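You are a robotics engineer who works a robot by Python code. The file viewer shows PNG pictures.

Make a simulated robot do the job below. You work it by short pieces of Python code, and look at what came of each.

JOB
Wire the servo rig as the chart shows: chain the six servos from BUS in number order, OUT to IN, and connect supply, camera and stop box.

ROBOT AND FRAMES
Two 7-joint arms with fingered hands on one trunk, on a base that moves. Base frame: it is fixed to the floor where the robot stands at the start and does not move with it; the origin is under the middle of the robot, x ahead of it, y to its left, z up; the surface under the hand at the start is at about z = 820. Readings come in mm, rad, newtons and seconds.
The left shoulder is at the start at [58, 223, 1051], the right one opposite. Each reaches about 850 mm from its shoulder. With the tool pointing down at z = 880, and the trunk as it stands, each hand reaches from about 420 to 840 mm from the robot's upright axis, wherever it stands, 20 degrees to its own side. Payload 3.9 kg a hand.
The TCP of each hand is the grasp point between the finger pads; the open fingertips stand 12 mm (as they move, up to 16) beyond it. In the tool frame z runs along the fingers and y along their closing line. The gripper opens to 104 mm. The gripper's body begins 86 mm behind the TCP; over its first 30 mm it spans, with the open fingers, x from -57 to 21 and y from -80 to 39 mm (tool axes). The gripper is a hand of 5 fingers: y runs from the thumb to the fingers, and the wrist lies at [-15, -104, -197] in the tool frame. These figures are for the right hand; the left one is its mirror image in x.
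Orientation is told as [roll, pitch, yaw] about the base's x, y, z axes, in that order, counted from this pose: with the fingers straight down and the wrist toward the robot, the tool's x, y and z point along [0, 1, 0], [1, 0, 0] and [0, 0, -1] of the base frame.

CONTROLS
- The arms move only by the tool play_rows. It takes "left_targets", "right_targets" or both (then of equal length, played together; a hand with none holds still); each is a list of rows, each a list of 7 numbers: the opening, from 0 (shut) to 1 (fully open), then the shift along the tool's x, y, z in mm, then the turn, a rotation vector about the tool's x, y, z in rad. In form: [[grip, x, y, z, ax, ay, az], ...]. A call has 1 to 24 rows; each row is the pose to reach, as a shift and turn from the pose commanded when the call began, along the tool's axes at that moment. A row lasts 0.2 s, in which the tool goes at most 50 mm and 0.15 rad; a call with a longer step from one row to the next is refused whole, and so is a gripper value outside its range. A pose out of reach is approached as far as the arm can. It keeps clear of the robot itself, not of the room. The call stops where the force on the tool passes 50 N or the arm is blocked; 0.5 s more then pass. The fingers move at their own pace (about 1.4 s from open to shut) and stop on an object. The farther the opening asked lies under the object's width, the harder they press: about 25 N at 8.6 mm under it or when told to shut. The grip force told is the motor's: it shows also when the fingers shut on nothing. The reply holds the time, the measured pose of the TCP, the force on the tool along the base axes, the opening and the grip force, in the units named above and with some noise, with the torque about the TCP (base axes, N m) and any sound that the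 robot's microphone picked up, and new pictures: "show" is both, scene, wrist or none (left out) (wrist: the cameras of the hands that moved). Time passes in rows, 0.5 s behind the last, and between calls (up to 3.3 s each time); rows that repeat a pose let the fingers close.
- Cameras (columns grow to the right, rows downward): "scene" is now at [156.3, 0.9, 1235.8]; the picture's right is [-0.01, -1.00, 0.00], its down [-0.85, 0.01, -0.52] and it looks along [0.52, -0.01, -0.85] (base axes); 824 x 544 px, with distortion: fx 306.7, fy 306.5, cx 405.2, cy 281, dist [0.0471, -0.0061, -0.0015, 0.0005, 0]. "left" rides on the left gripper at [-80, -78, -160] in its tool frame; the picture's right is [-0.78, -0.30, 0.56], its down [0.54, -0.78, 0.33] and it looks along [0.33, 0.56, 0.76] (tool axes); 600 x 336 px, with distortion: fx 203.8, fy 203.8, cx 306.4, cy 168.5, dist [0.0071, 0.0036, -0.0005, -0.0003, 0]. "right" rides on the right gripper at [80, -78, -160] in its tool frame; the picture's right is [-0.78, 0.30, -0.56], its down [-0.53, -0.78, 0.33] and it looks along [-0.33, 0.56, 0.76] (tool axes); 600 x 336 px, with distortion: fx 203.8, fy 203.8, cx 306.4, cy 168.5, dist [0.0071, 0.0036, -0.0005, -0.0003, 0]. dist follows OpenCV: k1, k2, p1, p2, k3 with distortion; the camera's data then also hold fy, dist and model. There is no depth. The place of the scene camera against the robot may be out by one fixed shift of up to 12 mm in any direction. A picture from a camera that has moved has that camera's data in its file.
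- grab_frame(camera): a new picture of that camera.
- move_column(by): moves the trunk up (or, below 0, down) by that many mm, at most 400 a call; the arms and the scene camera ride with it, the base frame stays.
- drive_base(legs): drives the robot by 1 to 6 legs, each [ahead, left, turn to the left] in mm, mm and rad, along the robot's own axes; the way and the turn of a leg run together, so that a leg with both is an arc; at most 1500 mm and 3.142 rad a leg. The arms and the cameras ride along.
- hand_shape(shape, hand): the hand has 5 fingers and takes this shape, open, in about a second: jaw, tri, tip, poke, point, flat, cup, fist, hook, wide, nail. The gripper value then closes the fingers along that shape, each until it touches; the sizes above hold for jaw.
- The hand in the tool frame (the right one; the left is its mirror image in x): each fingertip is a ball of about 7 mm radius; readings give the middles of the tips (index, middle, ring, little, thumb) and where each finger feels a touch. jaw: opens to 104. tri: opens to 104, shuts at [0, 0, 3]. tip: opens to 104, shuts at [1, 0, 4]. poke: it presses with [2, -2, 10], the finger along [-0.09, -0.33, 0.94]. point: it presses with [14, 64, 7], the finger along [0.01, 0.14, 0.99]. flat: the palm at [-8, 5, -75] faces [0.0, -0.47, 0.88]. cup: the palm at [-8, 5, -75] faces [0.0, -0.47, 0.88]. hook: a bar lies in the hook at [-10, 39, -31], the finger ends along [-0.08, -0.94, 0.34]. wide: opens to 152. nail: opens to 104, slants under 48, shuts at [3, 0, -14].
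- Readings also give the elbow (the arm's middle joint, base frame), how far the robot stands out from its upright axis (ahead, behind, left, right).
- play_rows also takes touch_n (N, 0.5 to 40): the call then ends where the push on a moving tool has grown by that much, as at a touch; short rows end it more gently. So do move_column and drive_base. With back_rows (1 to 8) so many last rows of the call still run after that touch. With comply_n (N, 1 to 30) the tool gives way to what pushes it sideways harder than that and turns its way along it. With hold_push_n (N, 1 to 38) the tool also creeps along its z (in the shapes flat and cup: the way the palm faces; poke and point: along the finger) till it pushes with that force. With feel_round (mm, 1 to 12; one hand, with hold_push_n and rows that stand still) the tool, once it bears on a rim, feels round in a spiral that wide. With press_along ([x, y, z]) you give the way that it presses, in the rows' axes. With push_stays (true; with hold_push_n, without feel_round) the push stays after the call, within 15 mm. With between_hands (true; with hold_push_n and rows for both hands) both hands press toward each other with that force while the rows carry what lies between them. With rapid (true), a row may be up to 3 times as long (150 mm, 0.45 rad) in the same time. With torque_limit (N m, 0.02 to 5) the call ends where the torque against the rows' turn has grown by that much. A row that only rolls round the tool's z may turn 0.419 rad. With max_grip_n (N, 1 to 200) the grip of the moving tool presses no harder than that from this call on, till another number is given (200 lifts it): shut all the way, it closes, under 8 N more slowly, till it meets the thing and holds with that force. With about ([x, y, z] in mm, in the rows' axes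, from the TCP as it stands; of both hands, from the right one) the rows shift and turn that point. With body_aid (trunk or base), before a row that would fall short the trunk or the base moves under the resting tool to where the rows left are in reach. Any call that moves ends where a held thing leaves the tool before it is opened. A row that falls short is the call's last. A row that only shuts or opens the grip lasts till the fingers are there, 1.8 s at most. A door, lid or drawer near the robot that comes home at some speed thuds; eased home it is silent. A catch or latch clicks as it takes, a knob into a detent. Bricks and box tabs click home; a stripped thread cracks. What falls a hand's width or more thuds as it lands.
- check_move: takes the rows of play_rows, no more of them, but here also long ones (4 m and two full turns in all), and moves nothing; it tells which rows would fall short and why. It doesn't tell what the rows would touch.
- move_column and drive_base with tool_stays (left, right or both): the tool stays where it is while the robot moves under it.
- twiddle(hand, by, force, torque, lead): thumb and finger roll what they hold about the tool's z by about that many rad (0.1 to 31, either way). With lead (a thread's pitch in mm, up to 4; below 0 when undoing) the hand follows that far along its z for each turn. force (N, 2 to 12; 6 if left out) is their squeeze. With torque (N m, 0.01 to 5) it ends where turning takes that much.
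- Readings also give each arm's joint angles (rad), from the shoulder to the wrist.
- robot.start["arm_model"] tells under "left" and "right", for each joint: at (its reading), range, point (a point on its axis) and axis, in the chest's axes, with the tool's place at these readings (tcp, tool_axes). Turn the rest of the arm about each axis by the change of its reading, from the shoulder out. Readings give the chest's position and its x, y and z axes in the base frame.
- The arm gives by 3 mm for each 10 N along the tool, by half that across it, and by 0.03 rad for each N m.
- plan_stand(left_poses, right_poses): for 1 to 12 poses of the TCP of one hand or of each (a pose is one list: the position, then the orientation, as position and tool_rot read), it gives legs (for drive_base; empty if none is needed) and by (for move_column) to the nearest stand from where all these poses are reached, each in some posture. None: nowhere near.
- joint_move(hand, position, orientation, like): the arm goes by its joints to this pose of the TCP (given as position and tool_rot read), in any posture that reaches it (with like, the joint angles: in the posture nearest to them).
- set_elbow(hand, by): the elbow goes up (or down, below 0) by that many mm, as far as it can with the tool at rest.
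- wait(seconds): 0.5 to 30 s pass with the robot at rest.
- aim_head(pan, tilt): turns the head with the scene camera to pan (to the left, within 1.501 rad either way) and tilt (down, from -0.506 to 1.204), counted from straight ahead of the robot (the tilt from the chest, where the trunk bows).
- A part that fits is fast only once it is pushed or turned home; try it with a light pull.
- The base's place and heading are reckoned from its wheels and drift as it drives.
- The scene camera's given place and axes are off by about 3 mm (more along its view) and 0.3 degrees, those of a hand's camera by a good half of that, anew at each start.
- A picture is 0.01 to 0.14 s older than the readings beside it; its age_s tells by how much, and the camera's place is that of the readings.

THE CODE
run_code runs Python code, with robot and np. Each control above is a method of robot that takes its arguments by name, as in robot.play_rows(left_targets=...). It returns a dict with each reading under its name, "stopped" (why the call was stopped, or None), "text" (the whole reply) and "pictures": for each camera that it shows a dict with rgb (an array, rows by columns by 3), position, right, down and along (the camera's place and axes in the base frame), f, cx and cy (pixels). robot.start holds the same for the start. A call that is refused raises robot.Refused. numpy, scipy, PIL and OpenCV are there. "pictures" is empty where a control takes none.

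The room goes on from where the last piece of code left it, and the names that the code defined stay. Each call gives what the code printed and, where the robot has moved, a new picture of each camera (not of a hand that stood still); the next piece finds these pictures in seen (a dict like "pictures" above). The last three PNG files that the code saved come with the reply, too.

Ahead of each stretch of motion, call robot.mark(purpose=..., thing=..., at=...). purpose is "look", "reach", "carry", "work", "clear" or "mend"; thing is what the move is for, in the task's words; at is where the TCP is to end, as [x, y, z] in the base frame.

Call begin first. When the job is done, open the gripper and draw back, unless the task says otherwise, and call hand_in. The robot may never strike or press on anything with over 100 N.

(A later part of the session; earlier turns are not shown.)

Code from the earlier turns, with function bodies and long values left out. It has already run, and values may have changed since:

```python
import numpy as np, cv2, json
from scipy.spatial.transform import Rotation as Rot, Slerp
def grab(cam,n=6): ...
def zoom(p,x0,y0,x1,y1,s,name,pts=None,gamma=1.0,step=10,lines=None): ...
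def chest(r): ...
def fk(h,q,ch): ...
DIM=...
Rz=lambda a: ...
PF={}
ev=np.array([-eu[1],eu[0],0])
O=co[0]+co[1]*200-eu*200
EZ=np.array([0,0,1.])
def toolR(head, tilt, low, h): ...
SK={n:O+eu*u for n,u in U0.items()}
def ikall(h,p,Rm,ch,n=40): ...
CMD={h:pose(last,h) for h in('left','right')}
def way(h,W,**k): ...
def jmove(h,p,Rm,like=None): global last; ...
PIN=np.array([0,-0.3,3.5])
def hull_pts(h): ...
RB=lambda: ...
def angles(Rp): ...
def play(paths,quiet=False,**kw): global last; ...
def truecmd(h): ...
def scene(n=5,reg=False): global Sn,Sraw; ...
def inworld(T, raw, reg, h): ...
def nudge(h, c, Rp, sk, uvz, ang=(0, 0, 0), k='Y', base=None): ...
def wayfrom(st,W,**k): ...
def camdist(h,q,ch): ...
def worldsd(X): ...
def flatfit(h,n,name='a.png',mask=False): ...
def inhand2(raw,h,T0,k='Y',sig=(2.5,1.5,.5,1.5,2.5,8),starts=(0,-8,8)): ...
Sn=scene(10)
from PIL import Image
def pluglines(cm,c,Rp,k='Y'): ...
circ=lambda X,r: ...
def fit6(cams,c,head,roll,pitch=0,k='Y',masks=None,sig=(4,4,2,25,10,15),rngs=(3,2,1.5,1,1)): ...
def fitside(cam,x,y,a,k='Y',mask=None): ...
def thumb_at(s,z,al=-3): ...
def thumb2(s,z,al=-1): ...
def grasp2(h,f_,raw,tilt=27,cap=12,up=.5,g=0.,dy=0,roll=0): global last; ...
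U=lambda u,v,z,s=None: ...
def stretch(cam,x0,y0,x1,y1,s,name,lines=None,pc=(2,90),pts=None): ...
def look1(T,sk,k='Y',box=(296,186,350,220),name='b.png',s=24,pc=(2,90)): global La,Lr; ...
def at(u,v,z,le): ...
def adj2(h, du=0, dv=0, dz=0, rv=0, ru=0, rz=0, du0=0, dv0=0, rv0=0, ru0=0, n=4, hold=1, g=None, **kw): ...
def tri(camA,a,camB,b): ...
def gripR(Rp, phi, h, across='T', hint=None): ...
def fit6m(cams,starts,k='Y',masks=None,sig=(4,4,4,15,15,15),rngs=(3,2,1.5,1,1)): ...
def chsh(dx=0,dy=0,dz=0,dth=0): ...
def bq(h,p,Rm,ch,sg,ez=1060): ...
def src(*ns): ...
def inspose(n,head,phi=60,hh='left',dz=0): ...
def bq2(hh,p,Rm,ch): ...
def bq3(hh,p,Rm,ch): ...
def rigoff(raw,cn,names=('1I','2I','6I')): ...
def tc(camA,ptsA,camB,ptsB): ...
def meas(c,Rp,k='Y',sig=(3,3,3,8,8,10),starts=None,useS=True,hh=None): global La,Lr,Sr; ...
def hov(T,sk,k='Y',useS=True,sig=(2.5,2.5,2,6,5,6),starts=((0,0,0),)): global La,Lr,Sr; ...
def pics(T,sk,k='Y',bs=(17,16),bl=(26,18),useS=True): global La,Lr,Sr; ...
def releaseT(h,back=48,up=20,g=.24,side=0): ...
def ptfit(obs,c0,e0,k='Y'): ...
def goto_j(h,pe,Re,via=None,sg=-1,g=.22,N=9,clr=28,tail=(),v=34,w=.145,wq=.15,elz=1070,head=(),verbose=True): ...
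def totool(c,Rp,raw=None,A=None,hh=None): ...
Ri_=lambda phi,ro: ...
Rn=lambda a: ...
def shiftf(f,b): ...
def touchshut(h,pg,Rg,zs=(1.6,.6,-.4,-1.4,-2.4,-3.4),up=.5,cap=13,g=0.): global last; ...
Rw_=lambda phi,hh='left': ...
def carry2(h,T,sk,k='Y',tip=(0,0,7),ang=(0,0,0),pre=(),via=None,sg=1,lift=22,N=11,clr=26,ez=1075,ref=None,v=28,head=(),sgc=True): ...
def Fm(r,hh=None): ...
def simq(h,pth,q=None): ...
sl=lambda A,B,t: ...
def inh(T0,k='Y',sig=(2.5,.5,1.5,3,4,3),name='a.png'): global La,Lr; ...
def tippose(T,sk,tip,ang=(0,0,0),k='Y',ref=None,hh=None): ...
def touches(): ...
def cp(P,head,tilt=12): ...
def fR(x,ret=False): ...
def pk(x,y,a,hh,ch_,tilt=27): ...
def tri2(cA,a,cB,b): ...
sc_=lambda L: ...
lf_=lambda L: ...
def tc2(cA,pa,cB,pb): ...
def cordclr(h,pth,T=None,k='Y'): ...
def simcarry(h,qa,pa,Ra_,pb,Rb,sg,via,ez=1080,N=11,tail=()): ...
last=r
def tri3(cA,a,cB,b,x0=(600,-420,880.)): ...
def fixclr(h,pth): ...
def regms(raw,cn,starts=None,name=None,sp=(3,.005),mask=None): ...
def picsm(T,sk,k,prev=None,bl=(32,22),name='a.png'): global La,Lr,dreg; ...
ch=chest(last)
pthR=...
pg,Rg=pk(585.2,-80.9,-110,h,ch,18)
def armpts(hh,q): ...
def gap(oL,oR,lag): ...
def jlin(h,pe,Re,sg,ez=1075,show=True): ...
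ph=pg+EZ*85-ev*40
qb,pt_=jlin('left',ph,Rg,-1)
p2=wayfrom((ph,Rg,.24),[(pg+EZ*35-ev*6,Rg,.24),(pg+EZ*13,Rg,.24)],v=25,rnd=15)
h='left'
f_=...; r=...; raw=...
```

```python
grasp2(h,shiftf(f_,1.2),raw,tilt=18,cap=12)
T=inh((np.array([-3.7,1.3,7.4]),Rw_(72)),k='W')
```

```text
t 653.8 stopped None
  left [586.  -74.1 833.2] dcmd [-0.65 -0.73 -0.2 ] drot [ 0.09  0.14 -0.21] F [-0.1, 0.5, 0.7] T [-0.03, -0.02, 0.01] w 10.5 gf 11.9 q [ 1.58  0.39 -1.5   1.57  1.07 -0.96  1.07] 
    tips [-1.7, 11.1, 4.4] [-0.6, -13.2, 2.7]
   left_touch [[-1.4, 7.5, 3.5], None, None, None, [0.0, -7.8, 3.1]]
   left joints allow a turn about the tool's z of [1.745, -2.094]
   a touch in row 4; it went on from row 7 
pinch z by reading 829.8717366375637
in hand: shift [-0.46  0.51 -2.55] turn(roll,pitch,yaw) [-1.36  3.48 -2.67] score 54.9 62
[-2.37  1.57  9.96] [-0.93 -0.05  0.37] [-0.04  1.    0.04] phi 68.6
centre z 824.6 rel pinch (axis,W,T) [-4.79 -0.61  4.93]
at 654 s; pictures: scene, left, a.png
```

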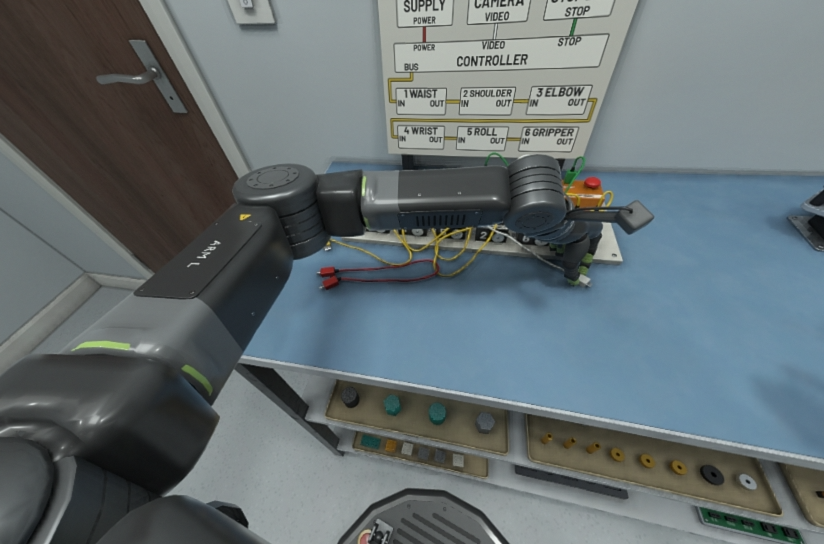

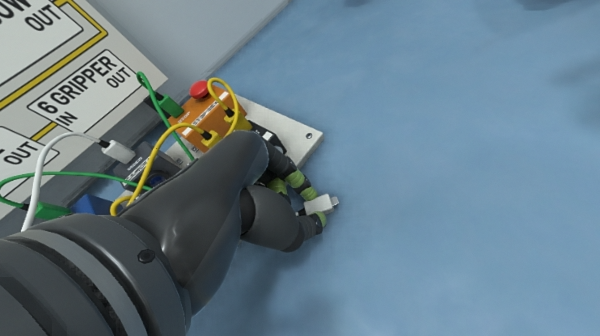

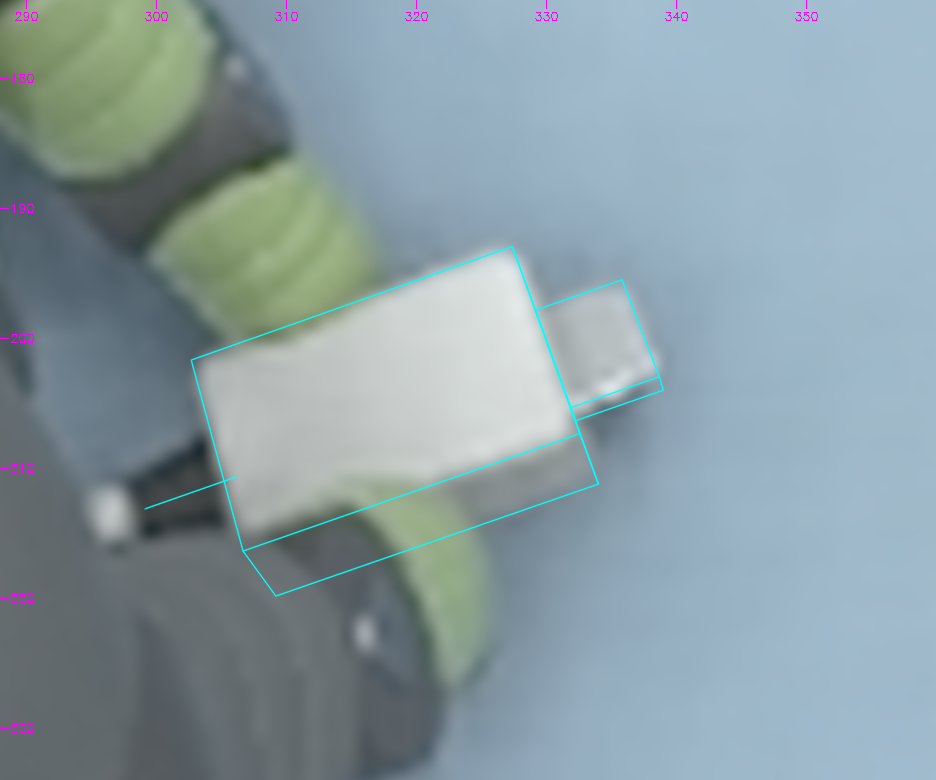

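```python
p0,R0_=CMD[h]; pv=p0+R0_@PIN; dslide=-ev*.8+Rz(np.radians(f_[3]))[:,0]*.35; dslide/=np.linalg.norm(dslide)
def slid(s,t,dz):
    R_=toolR(f_[3],t,'little',h)@toolR(f_[3],18,'little',h).T@R0_; return pv+dslide*s+EZ*dz-R_@PIN,R_
Wp=[slid(14,20,-.6),slid(28,29,-1.2)]
Hh,rr=hull_pts(h); print([((w[0]+Hh@w[1].T-O)@RB().T)[3:7].round().astype(int).tolist() for w in Wp])
robot.mark(purpose='carry',thing='white lead plug to the controller VIDEO socket',at=[float(x) for x in SK['cV']+EZ*22])
pth=way(h,Wp,v=9,w=.07,rnd=6)
r=play({h:pth})
T=inh((np.array([-3.3,1.3,8.3]),Rw_(63)),k='W',sig=(2.5,.7,1.5,3,6,3))
```

```text
[[[353, -62, -24], [365, -70, -28], [377, -78, -22], [340, -54, 17]], [[356, -75, -34], [368, -83, -36], [380, -90, -28], [338, -63, 4]]]
t 655.5 stopped None
  left [561.5 -86.1 833.2] dcmd [-1.17  0.82  1.26] drot [ 0.3   0.03 -0.16] F [0.1, 0.2, 1.3] T [-0.01, 0.0, 0.02] w 10.5 gf 11.9 q [ 1.49  0.45 -1.45  1.65  1.09 -0.85  1.13] 
    tips [-1.7, 11.1, 4.4] [-0.6, -13.2, 2.7]
   left_touch [[-1.0, 8.7, 5.3], None, None, None, [-1.5, -8.4, 2.7]]
   left joints allow a turn about the tool's z of [1.92, -2.269]
in hand: shift [-0.08  1.03 -2.42] turn(roll,pitch,yaw) [-1.12 -1.17 -3.72] score 45.3 50
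[-2.17  2.01 10.32] [-0.9  -0.06  0.43] [-0.05  1.    0.05] phi 64.2
centre z 823.6 rel pinch (axis,W,T) [-5.09 -1.14  4.95]
at 656 s; pictures: scene, left, a.png
```

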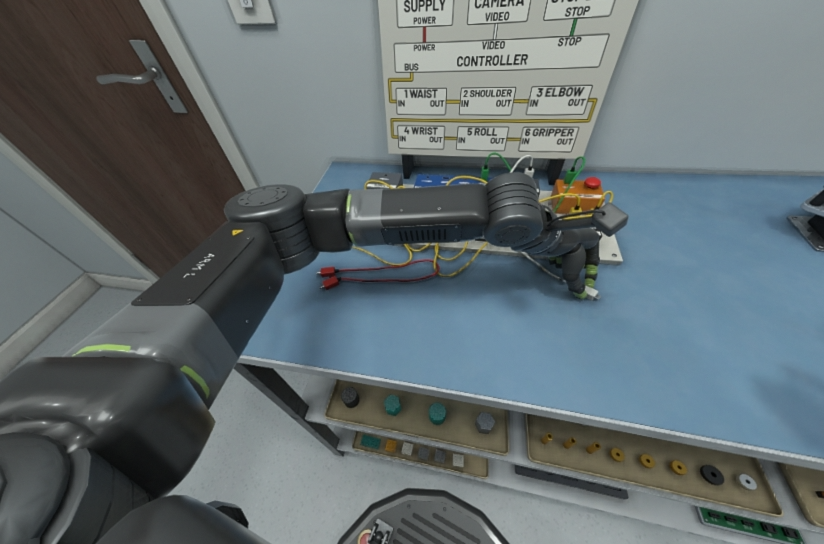

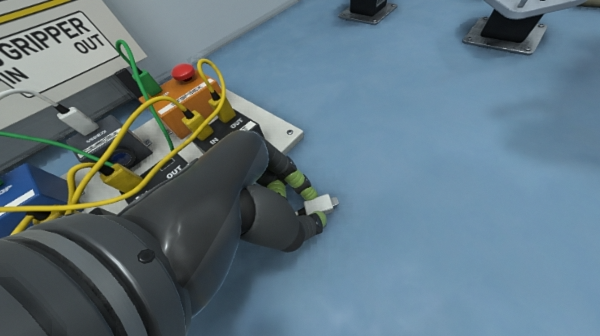

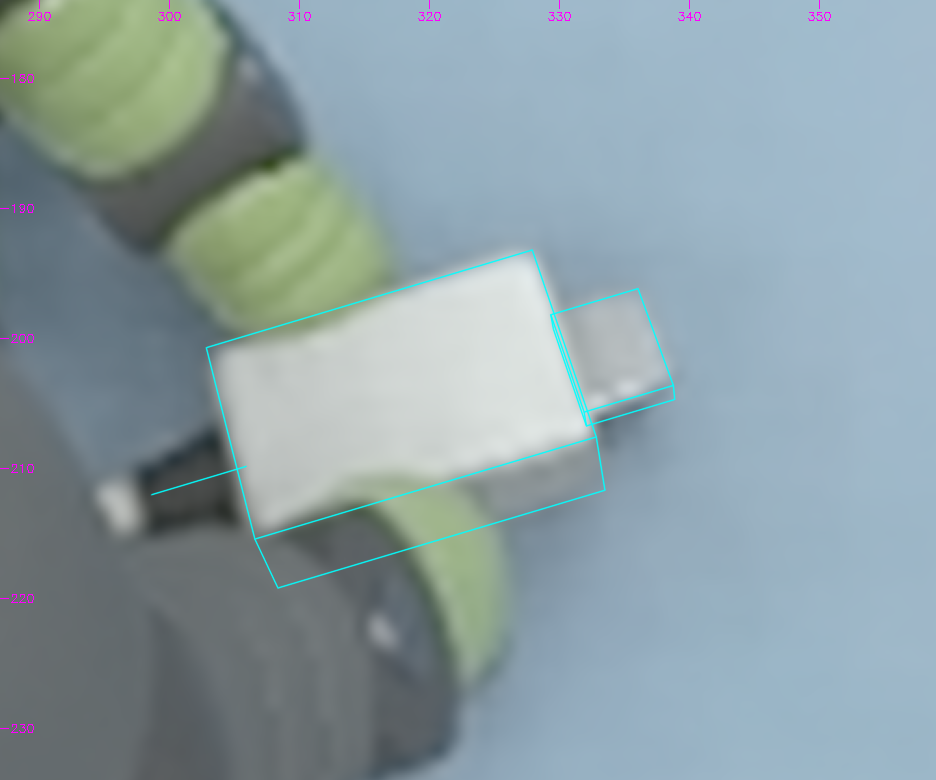

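```python
DIM['Wl']=dict(DIM['W'],L=25.4,W=15.5,H=10.15,nl=6.9)
T=inh((np.array([-3.0,1.2,8.5]),Rw_(63)),k='Wl',sig=(2.5,.7,1.5,3,4,3),name='b.png')
sk=SK['cV']; Tn=(np.array([-3.0,1.2,8.5]),Rw_(63))
pth=carry2(h,Tn,sk,k='Wl',tip=(-3,-4,34),ang=(0,0,0),pre=[(-6,-45,88)],via=[np.array([560,-20,930.]),np.array([610,90,995.])],sg=-1,lift=40,ez=1080,sgc=False)
o_=simq(h,pth); cordclr(h,pth,Tn,'Wl'); cordclr(h,[(*tippose(Tn,sk,(0,0,-10),k='Wl'),0)])
print('elbow',[fk(h,q[:7],ch)[2][3].round().tolist() for q in o_[::4]]); print(o_[::3,[2,4,5,6]].round(2).tolist())
simq(h,wayfrom(pth[-1],[tippose(Tn,sk,(0,0,-14),(-4,0,0),k='Wl')],v=8),o_[-1,:7]);
```

```text
in hand: shift [-0.    0.57 -0.44] turn(roll,pitch,yaw) [-0.49 -0.61 -3.82] score 48.2 50
[-2.81  1.44  8.83] [-0.89 -0.07  0.44] [-0.06  1.    0.04] phi 63.6
centre z 825.3 rel pinch (axis,W,T) [-5.09 -0.51  3.3 ]
cost 1.4
[ 1.55  0.45 -1.41  1.66  1.15 -0.9   1.13] [563. -87. 872.] 106 1012 nose head -108 elev    0 | z head -108 tilt   29 | y head  -18 elev   0
[ 1.64  0.54 -1.43  1.74  1.21 -0.9   0.87] [560. -53. 902.] 106 1040 nose head -118 elev   -9 | z head -100 tilt   19 | y head  -29 elev   6
[ 1.72  0.63 -1.44  1.81  1.25 -0.89  0.61] [564. -16. 932.] 106 1062 nose head -125 elev  -20 | z head  -69 tilt   13 | y head  -40 elev  12
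[ 1.78  0.74 -1.45  1.84  1.23 -0.86  0.34] [586.  33. 962.] 106 1079 nose head -128 elev  -35 | z head  -20 tilt   18 | y head  -50 elev  16
[ 1.82  0.82 -1.47  1.84  1.16 -0.79  0.07] [619.  84. 987.] 106 1087 nose head -128 elev  -52 | z head    1 tilt   31 | y head  -60 elev  16
[ 1.82  0.88 -1.51  1.81  1.05 -0.69 -0.21] [656. 129. 991.] 106 1084 nose head -126 elev  -70 | z head   10 tilt   46 | y head  -69 elev  10
[ 1.79  0.91 -1.57  1.75  0.91 -0.55 -0.49] [692. 170. 987.] 106 1077 nose head   13 elev  -88 | z head   13 tilt   62 | y head  -76 elev   0
min clear [50. 94. 66. 12. 10. 19. 22. 36. 52. 42. 51. 71.]
tip [[234, -252, -8], [200, -249, 18], [163, -237, 42], [123, -208, 65], [86, -171, 83], [52, -128, 92], [23, -87, 91], [-1, -52, 88], [-6, -39, 81], [-5, -26, 63], [-4, -12, 45], [-3, -4, 34]]
24 rows: every row is in reach
camdist min 106.0 err 0.001 q end [ 1.66  0.83 -1.55  1.56  0.89 -0.43 -0.58] clear [50. 94. 66. 12. 10. 19. 22. 36. 52. 42. 51. 71.]
cord clear [42. 76. 38. 42. 51. 56. 35.  8. 20. 29. 47. 48. 30. 31. 23. 28. 14.] at end [42. 76. 38. 79. 71. 57. 73.  8. 20. 29. 80. 48. 30. 31. 23. 50. 69.]
cord clear [47. 39. -6. 61. 62. 56. 35. 29.  9. 25. 36. 28. 18. -5.  2. 68.] at end [47. 39. -6. 61. 62. 56. 35. 29.  9. 25. 36. 28. 18. -5.  2. 68.]
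elbow [[368.0, 325.0, 995.0], [356.0, 363.0, 1043.0], [324.0, 410.0, 1071.0], [298.0, 437.0, 1074.0], [289.0, 446.0, 1067.0], [300.0, 436.0, 1052.0]]
[[-1.44, 1.1, -0.86, 1.13], [-1.41, 1.2, -0.91, 0.87], [-1.41, 1.24, -0.9, 0.5], [-1.41, 1.19, -0.85, 0.16], [-1.46, 1.07, -0.73, -0.18], [-1.52, 0.93, -0.59, -0.48], [-1.53, 0.9, -0.53, -0.53], [-1.55, 0.88, -0.46, -0.56]]
camdist min 106.0 err 0.0 q end [ 1.48  0.82 -1.46  1.51  0.73 -0.32 -0.49] clear [10. 43. 14. 41. 30. 16. 60. -7.  8. -7. 72. 34.]
at 656 s; pictures: scene, b.png
```

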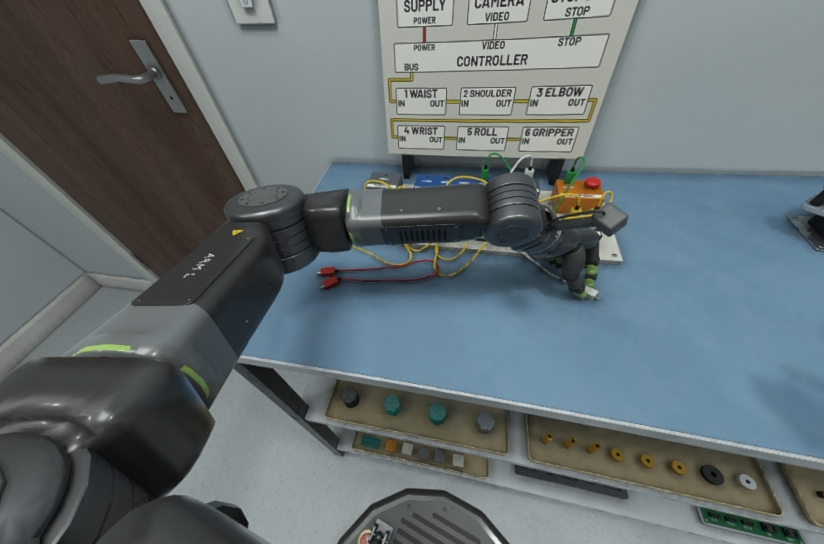

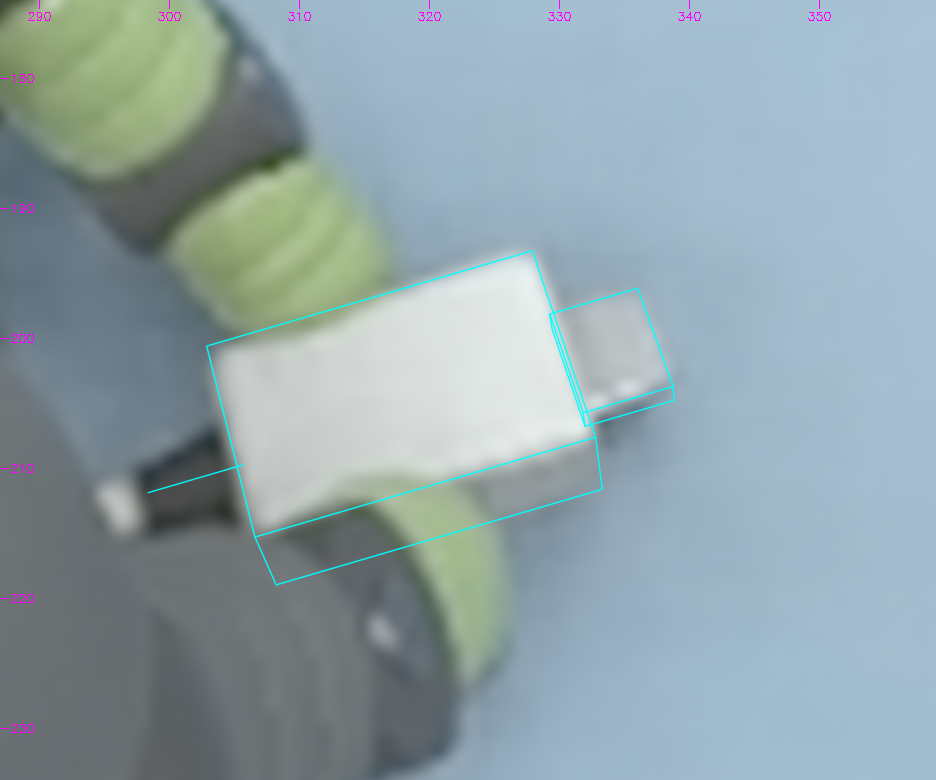

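```python
r=play({h:pth})
print(last['left_touch'],r.get('heard'))
if not r['stopped']:
    T2=inh(T,k='Wl',name='c.png',sig=(2,.7,1.2,3,3,4))
    c,Rp=picsm(T2,sk,'Wl',bl=(40,26)); touches()
    scene(5); zoom(Sn,380,110,620,300,5,'b.png',gamma=.8)
```

```text
t 660.7 stopped None
  left [732.8 176.3 932.7] dcmd [-0.16 -0.53 -0.63] drot [ 0.03 -0.14  0.  ] F [0.9, -0.4, -0.3] T [-0.03, 0.0, 0.02] w 9.4 gf 11.7 q [ 1.69  0.83 -1.6   1.56  0.87 -0.42 -0.53] 
    tips [-1.7, 11.1, 4.4] [-0.4, -13.0, 3.3]
   left_touch [[-0.4, 8.1, 3.3], None, None, None, [-1.2, -8.4, 3.1]]
   left joints allow a turn about the tool's z of [3.491, -2.443]
[[-0.4, 8.1, 3.3], None, None, None, [-1.2, -8.4, 3.1]] None
in hand: shift [-0.63 -0.46  0.38] turn(roll,pitch,yaw) [ 0.93 -0.22  7.84] score 27.1 41
[-2.4   1.71  8.18] [-0.9   0.07  0.44] [ 0.06  1.   -0.04] phi 63.8
centre z 929.1 rel pinch (axis,W,T) [-4.46 -0.08  2.92]
[(308, [-0.8, -0.1, -0.7]), (308, [-0.8, -0.1, -0.7]), (308, [-0.8, -0.1, -0.7]), (308, [-0.8, -0.1, -0.7]), (308, [-0.8, -0.1, -0.7])]
turn mrad [ 2.   -1.55 -5.16]
tip rel socket (u,v,z) [ 1.83 -4.01 36.2 ] axis [ 0.07 -0.01 -1.  ] width dir [ 1.   -0.01  0.07]
angles [-3.9  -0.73 -0.57]
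touch pts [array([ 5.7, -7.7, 57.7]), array([-10.8,  -8.3,  57. ])] mid [-2.55 -8.   57.35]
at 661 s; pictures: scene, left, c.png, a.png, b.png
```

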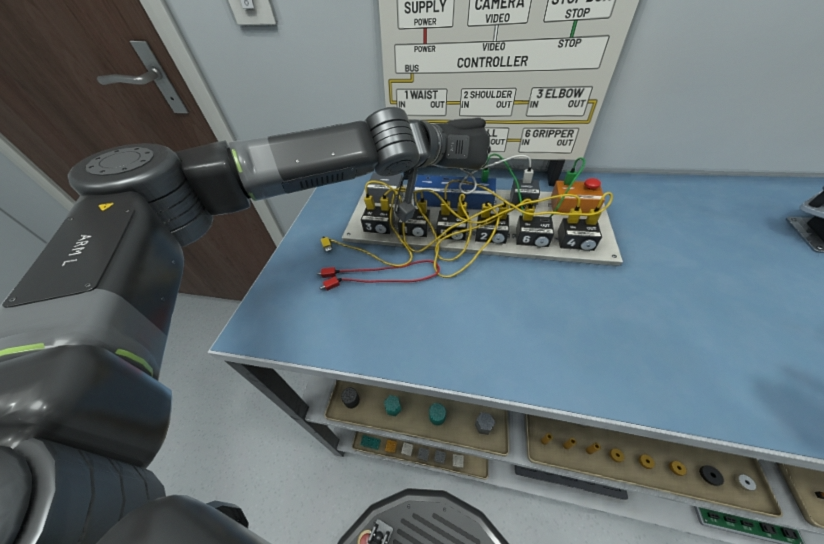

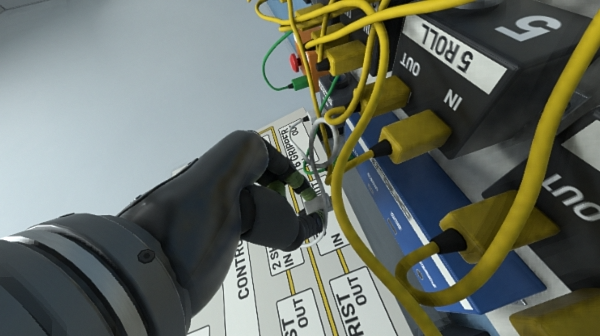

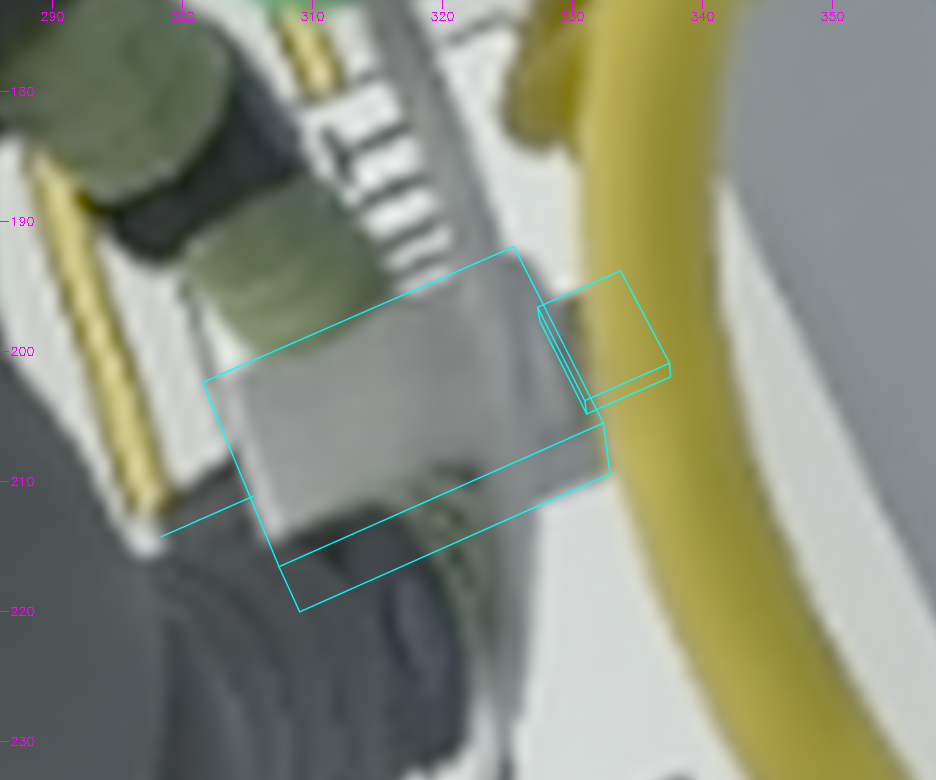

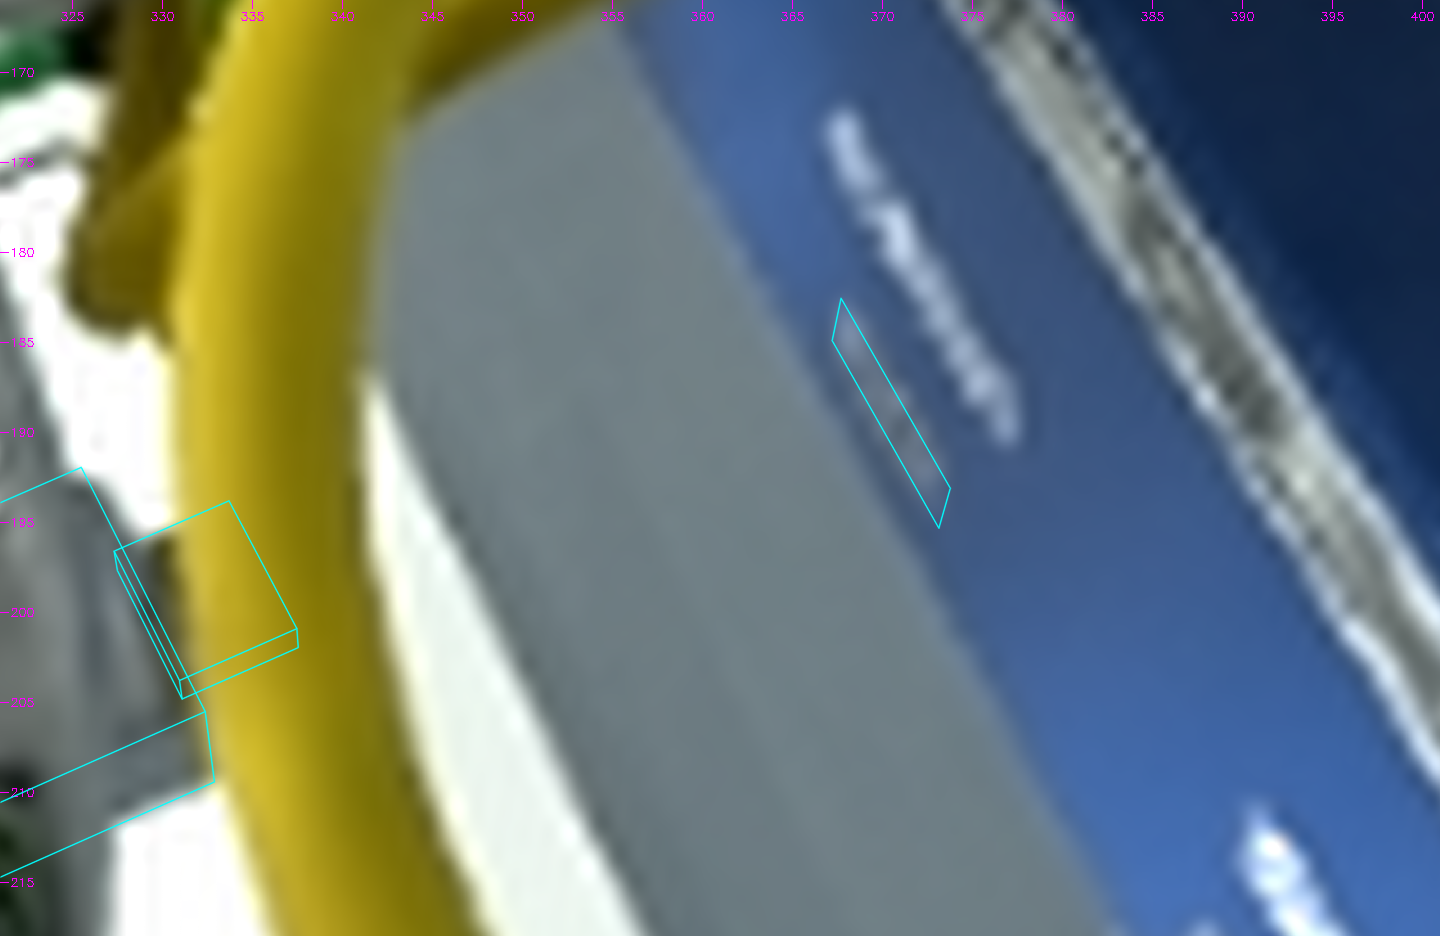

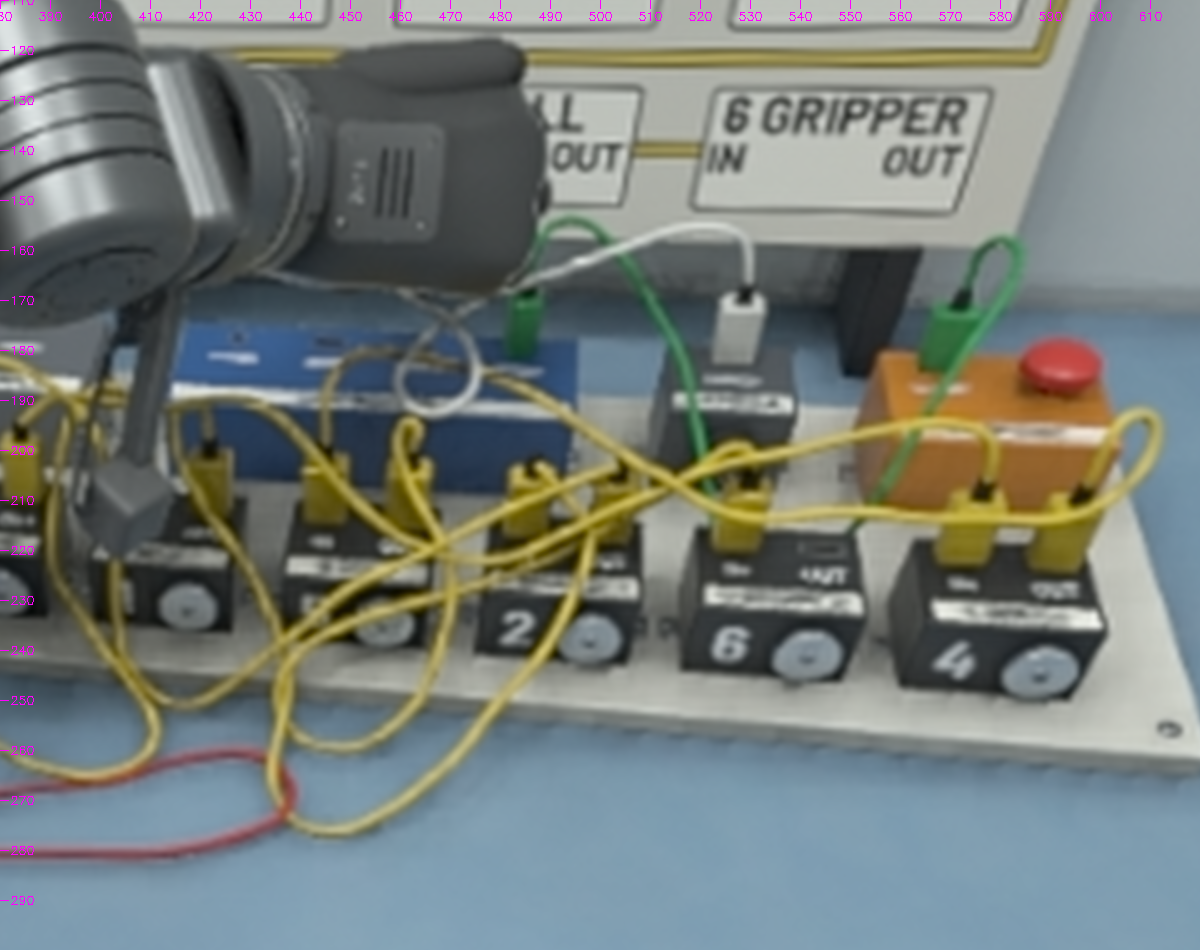

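```python
T=T2; CMD[h]=(truecmd(h),CMD[h][1])
a1=nudge(h,c,Rp,sk,(0,0.3,5.5),(3,0.5,0.5),k='Wl')
pth=way(h,[a1],v=10,w=.08)
r=play({h:pth+[pth[-1]]},touch_n=4)
T2=inh(T,k='Wl',name='c.png',sig=(1.5,.5,1.,3,3,4))
c,Rp=picsm(T2,sk,'Wl'); touches()
```

```text
t 662.5 stopped None
  left [736.8 178.3 903.2] dcmd [ 0.57  0.78 -0.04] drot [-0.04  0.08 -0.22] F [0.1, -0.6, -0.3] T [0.03, -0.01, 0.03] w 9.4 gf 12.3 q [ 1.63  0.8  -1.59  1.53  0.78 -0.42 -0.52] 
    tips [-1.7, 11.1, 4.4] [-0.4, -13.0, 3.3]
   left_touch [[-1.4, 7.9, 4.3], None, None, None, [-0.1, -8.2, 2.4]]
   left joints allow a turn about the tool's z of [3.491, -2.094]
in hand: shift [ 1.15  0.31 -0.61] turn(roll,pitch,yaw) [-9.59 -9.03 -4.81] score 35.0 52
[-3.45  1.75  8.47] [-0.96 -0.    0.29] [0.04 0.99 0.15] phi 73.2
centre z 896.3 rel pinch (axis,W,T) [-5.   -1.    3.46]
[(254, [0.1, -0.4, -0.1]), (251, [-0.2, -0.3, -0.1]), (250, [0.1, -0.4, -0.2]), (250, [0.1, -0.4, -0.2]), (250, [0.1, -0.4, -0.2])]
turn mrad [ 0.78  0.09 -1.2 ]
tip rel socket (u,v,z) [-1.65 -3.32  3.87] axis [-0.05 -0.17 -0.98] width dir [ 0.98  0.15 -0.08]
angles [ 3.06 -9.81  8.93]
touch pts [array([ 4.3, -2.9, 26.4]), array([-11.7,  -4.1,  29.3])] mid [-3.7  -3.5  27.85]
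at 663 s; pictures: scene, left, c.png, a.png
```

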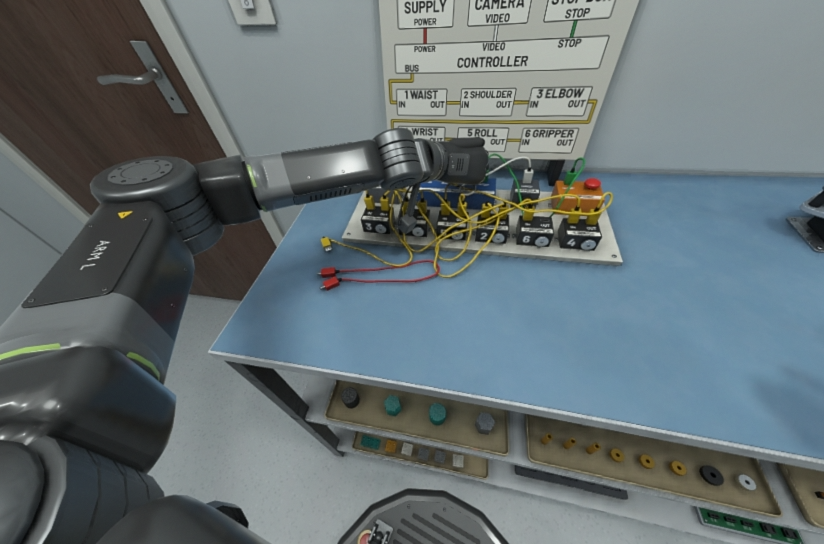

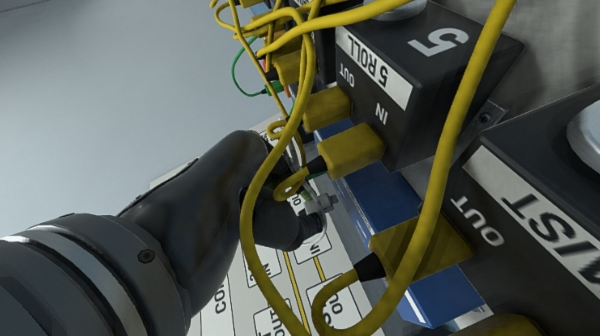

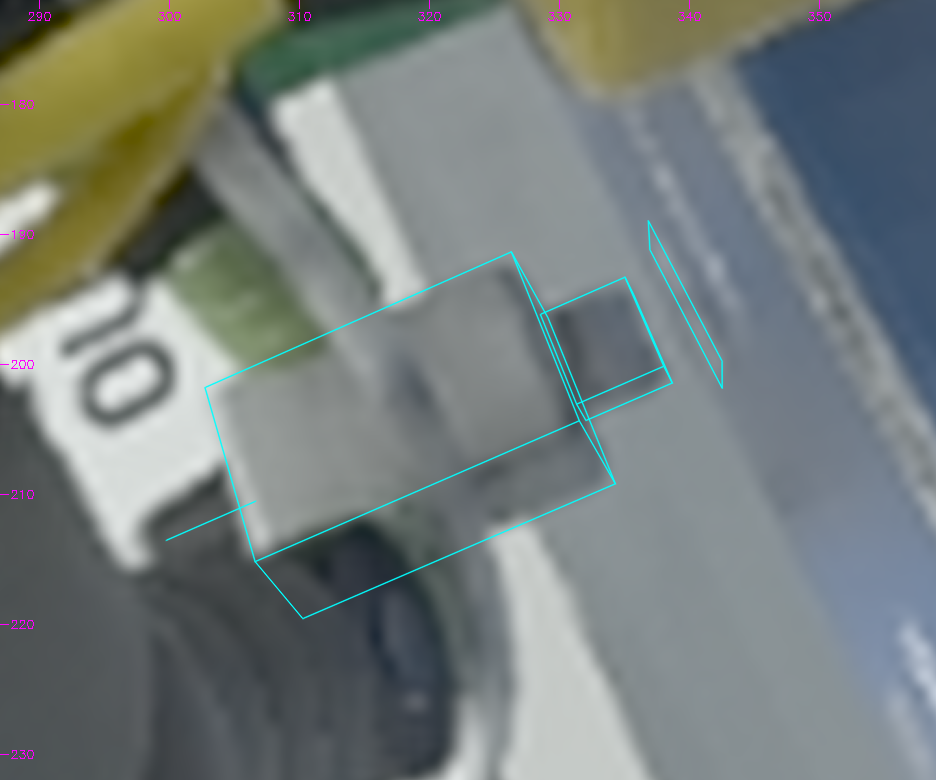

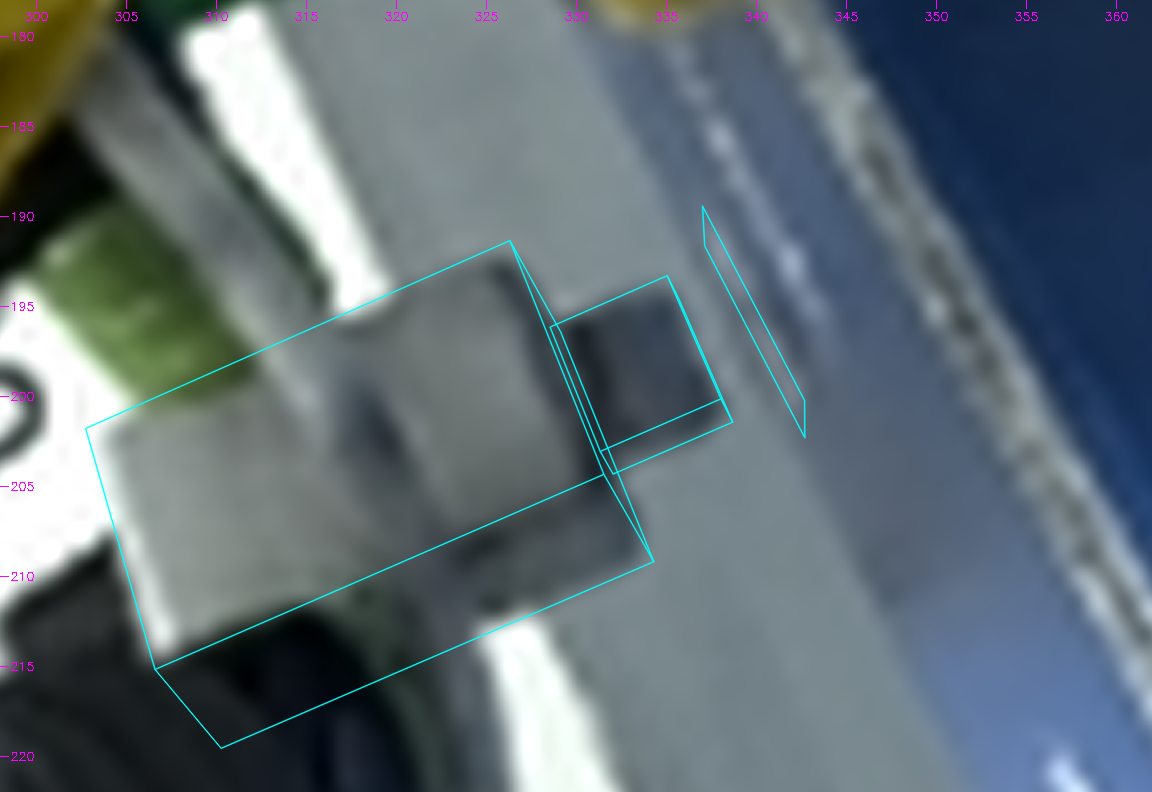

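```python
Lr=grab(h,16); La=regms(Lr,h,starts=[(0,-.3,0)])
stretch(La,298,186,344,220,26,'a.png',pc=(3,80))
out=[]
for phi in (60,64,68,72,76):
    T_=inhand2(Lr,h,(np.array([-2.9,1.6,8.3]),Rot.from_rotvec([0,0,np.radians(-2.5)]).as_matrix()@Rw_(phi)),k='Wl',sig=(2.5,.7,1.2,2.5,.3,4),starts=(0,))
    c_,Rp_=inworld(T_,Lr,La,h); print('  phi',phi,T_[0],'tip',RB()@(c_+Rp_[:,0]*19.6-sk),angles(Rp_)); out.append((T_,c_,Rp_))
stretch(La,298,186,344,220,26,'b.png',pc=(3,80),lines=pluglines(La,out[1][1],out[1][2],'Wl'))
stretch(La,298,186,344,220,26,'c.png',pc=(3,80),lines=pluglines(La,out[3][1],out[3][2],'Wl'))
```

```text
[(252, [0.1, -0.4, -0.2])]
turn mrad [ 1.2   0.08 -1.11]
in hand: shift [-0.17  0.08  1.96] turn(roll,pitch,yaw) [-4.21 -0.03 -1.26] score 37.6 52
  phi 60 [-3.74  1.61  6.52] tip [-1.43 -0.74  4.26] [2.07 3.35 5.59]
in hand: shift [0.31 0.54 0.62] turn(roll,pitch,yaw) [-5.42 -0.03 -1.85] score 35.6 49
  phi 64 [-3.43  2.01  7.87] tip [-1.22 -0.78  3.88] [ 2.57 -0.71  6.72]
in hand: shift [0.6  0.76 0.03] turn(roll,pitch,yaw) [-6.42  0.   -2.88] score 37.8 49
  phi 68 [-3.44  2.13  8.49] tip [-1.43 -1.62  3.67] [ 3.52 -4.77  7.5 ]
in hand: shift [ 0.66  0.57 -0.26] turn(roll,pitch,yaw) [-8.29  0.02 -2.61] score 41.7 53
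  phi 72 [-3.43  1.96  8.74] tip [-1.48 -2.75  3.73] [ 3.17 -8.78  9.15]
in hand: shift [ 0.4   0.93 -1.22] turn(roll,pitch,yaw) [-8.1   0.   -3.61] score 38.8 51
  phi 76 [-2.96  2.22  9.55] tip [-1.54 -3.18  4.06] [  4.13 -12.89   8.47]
at 663 s; pictures: a.png, b.png, c.png
```

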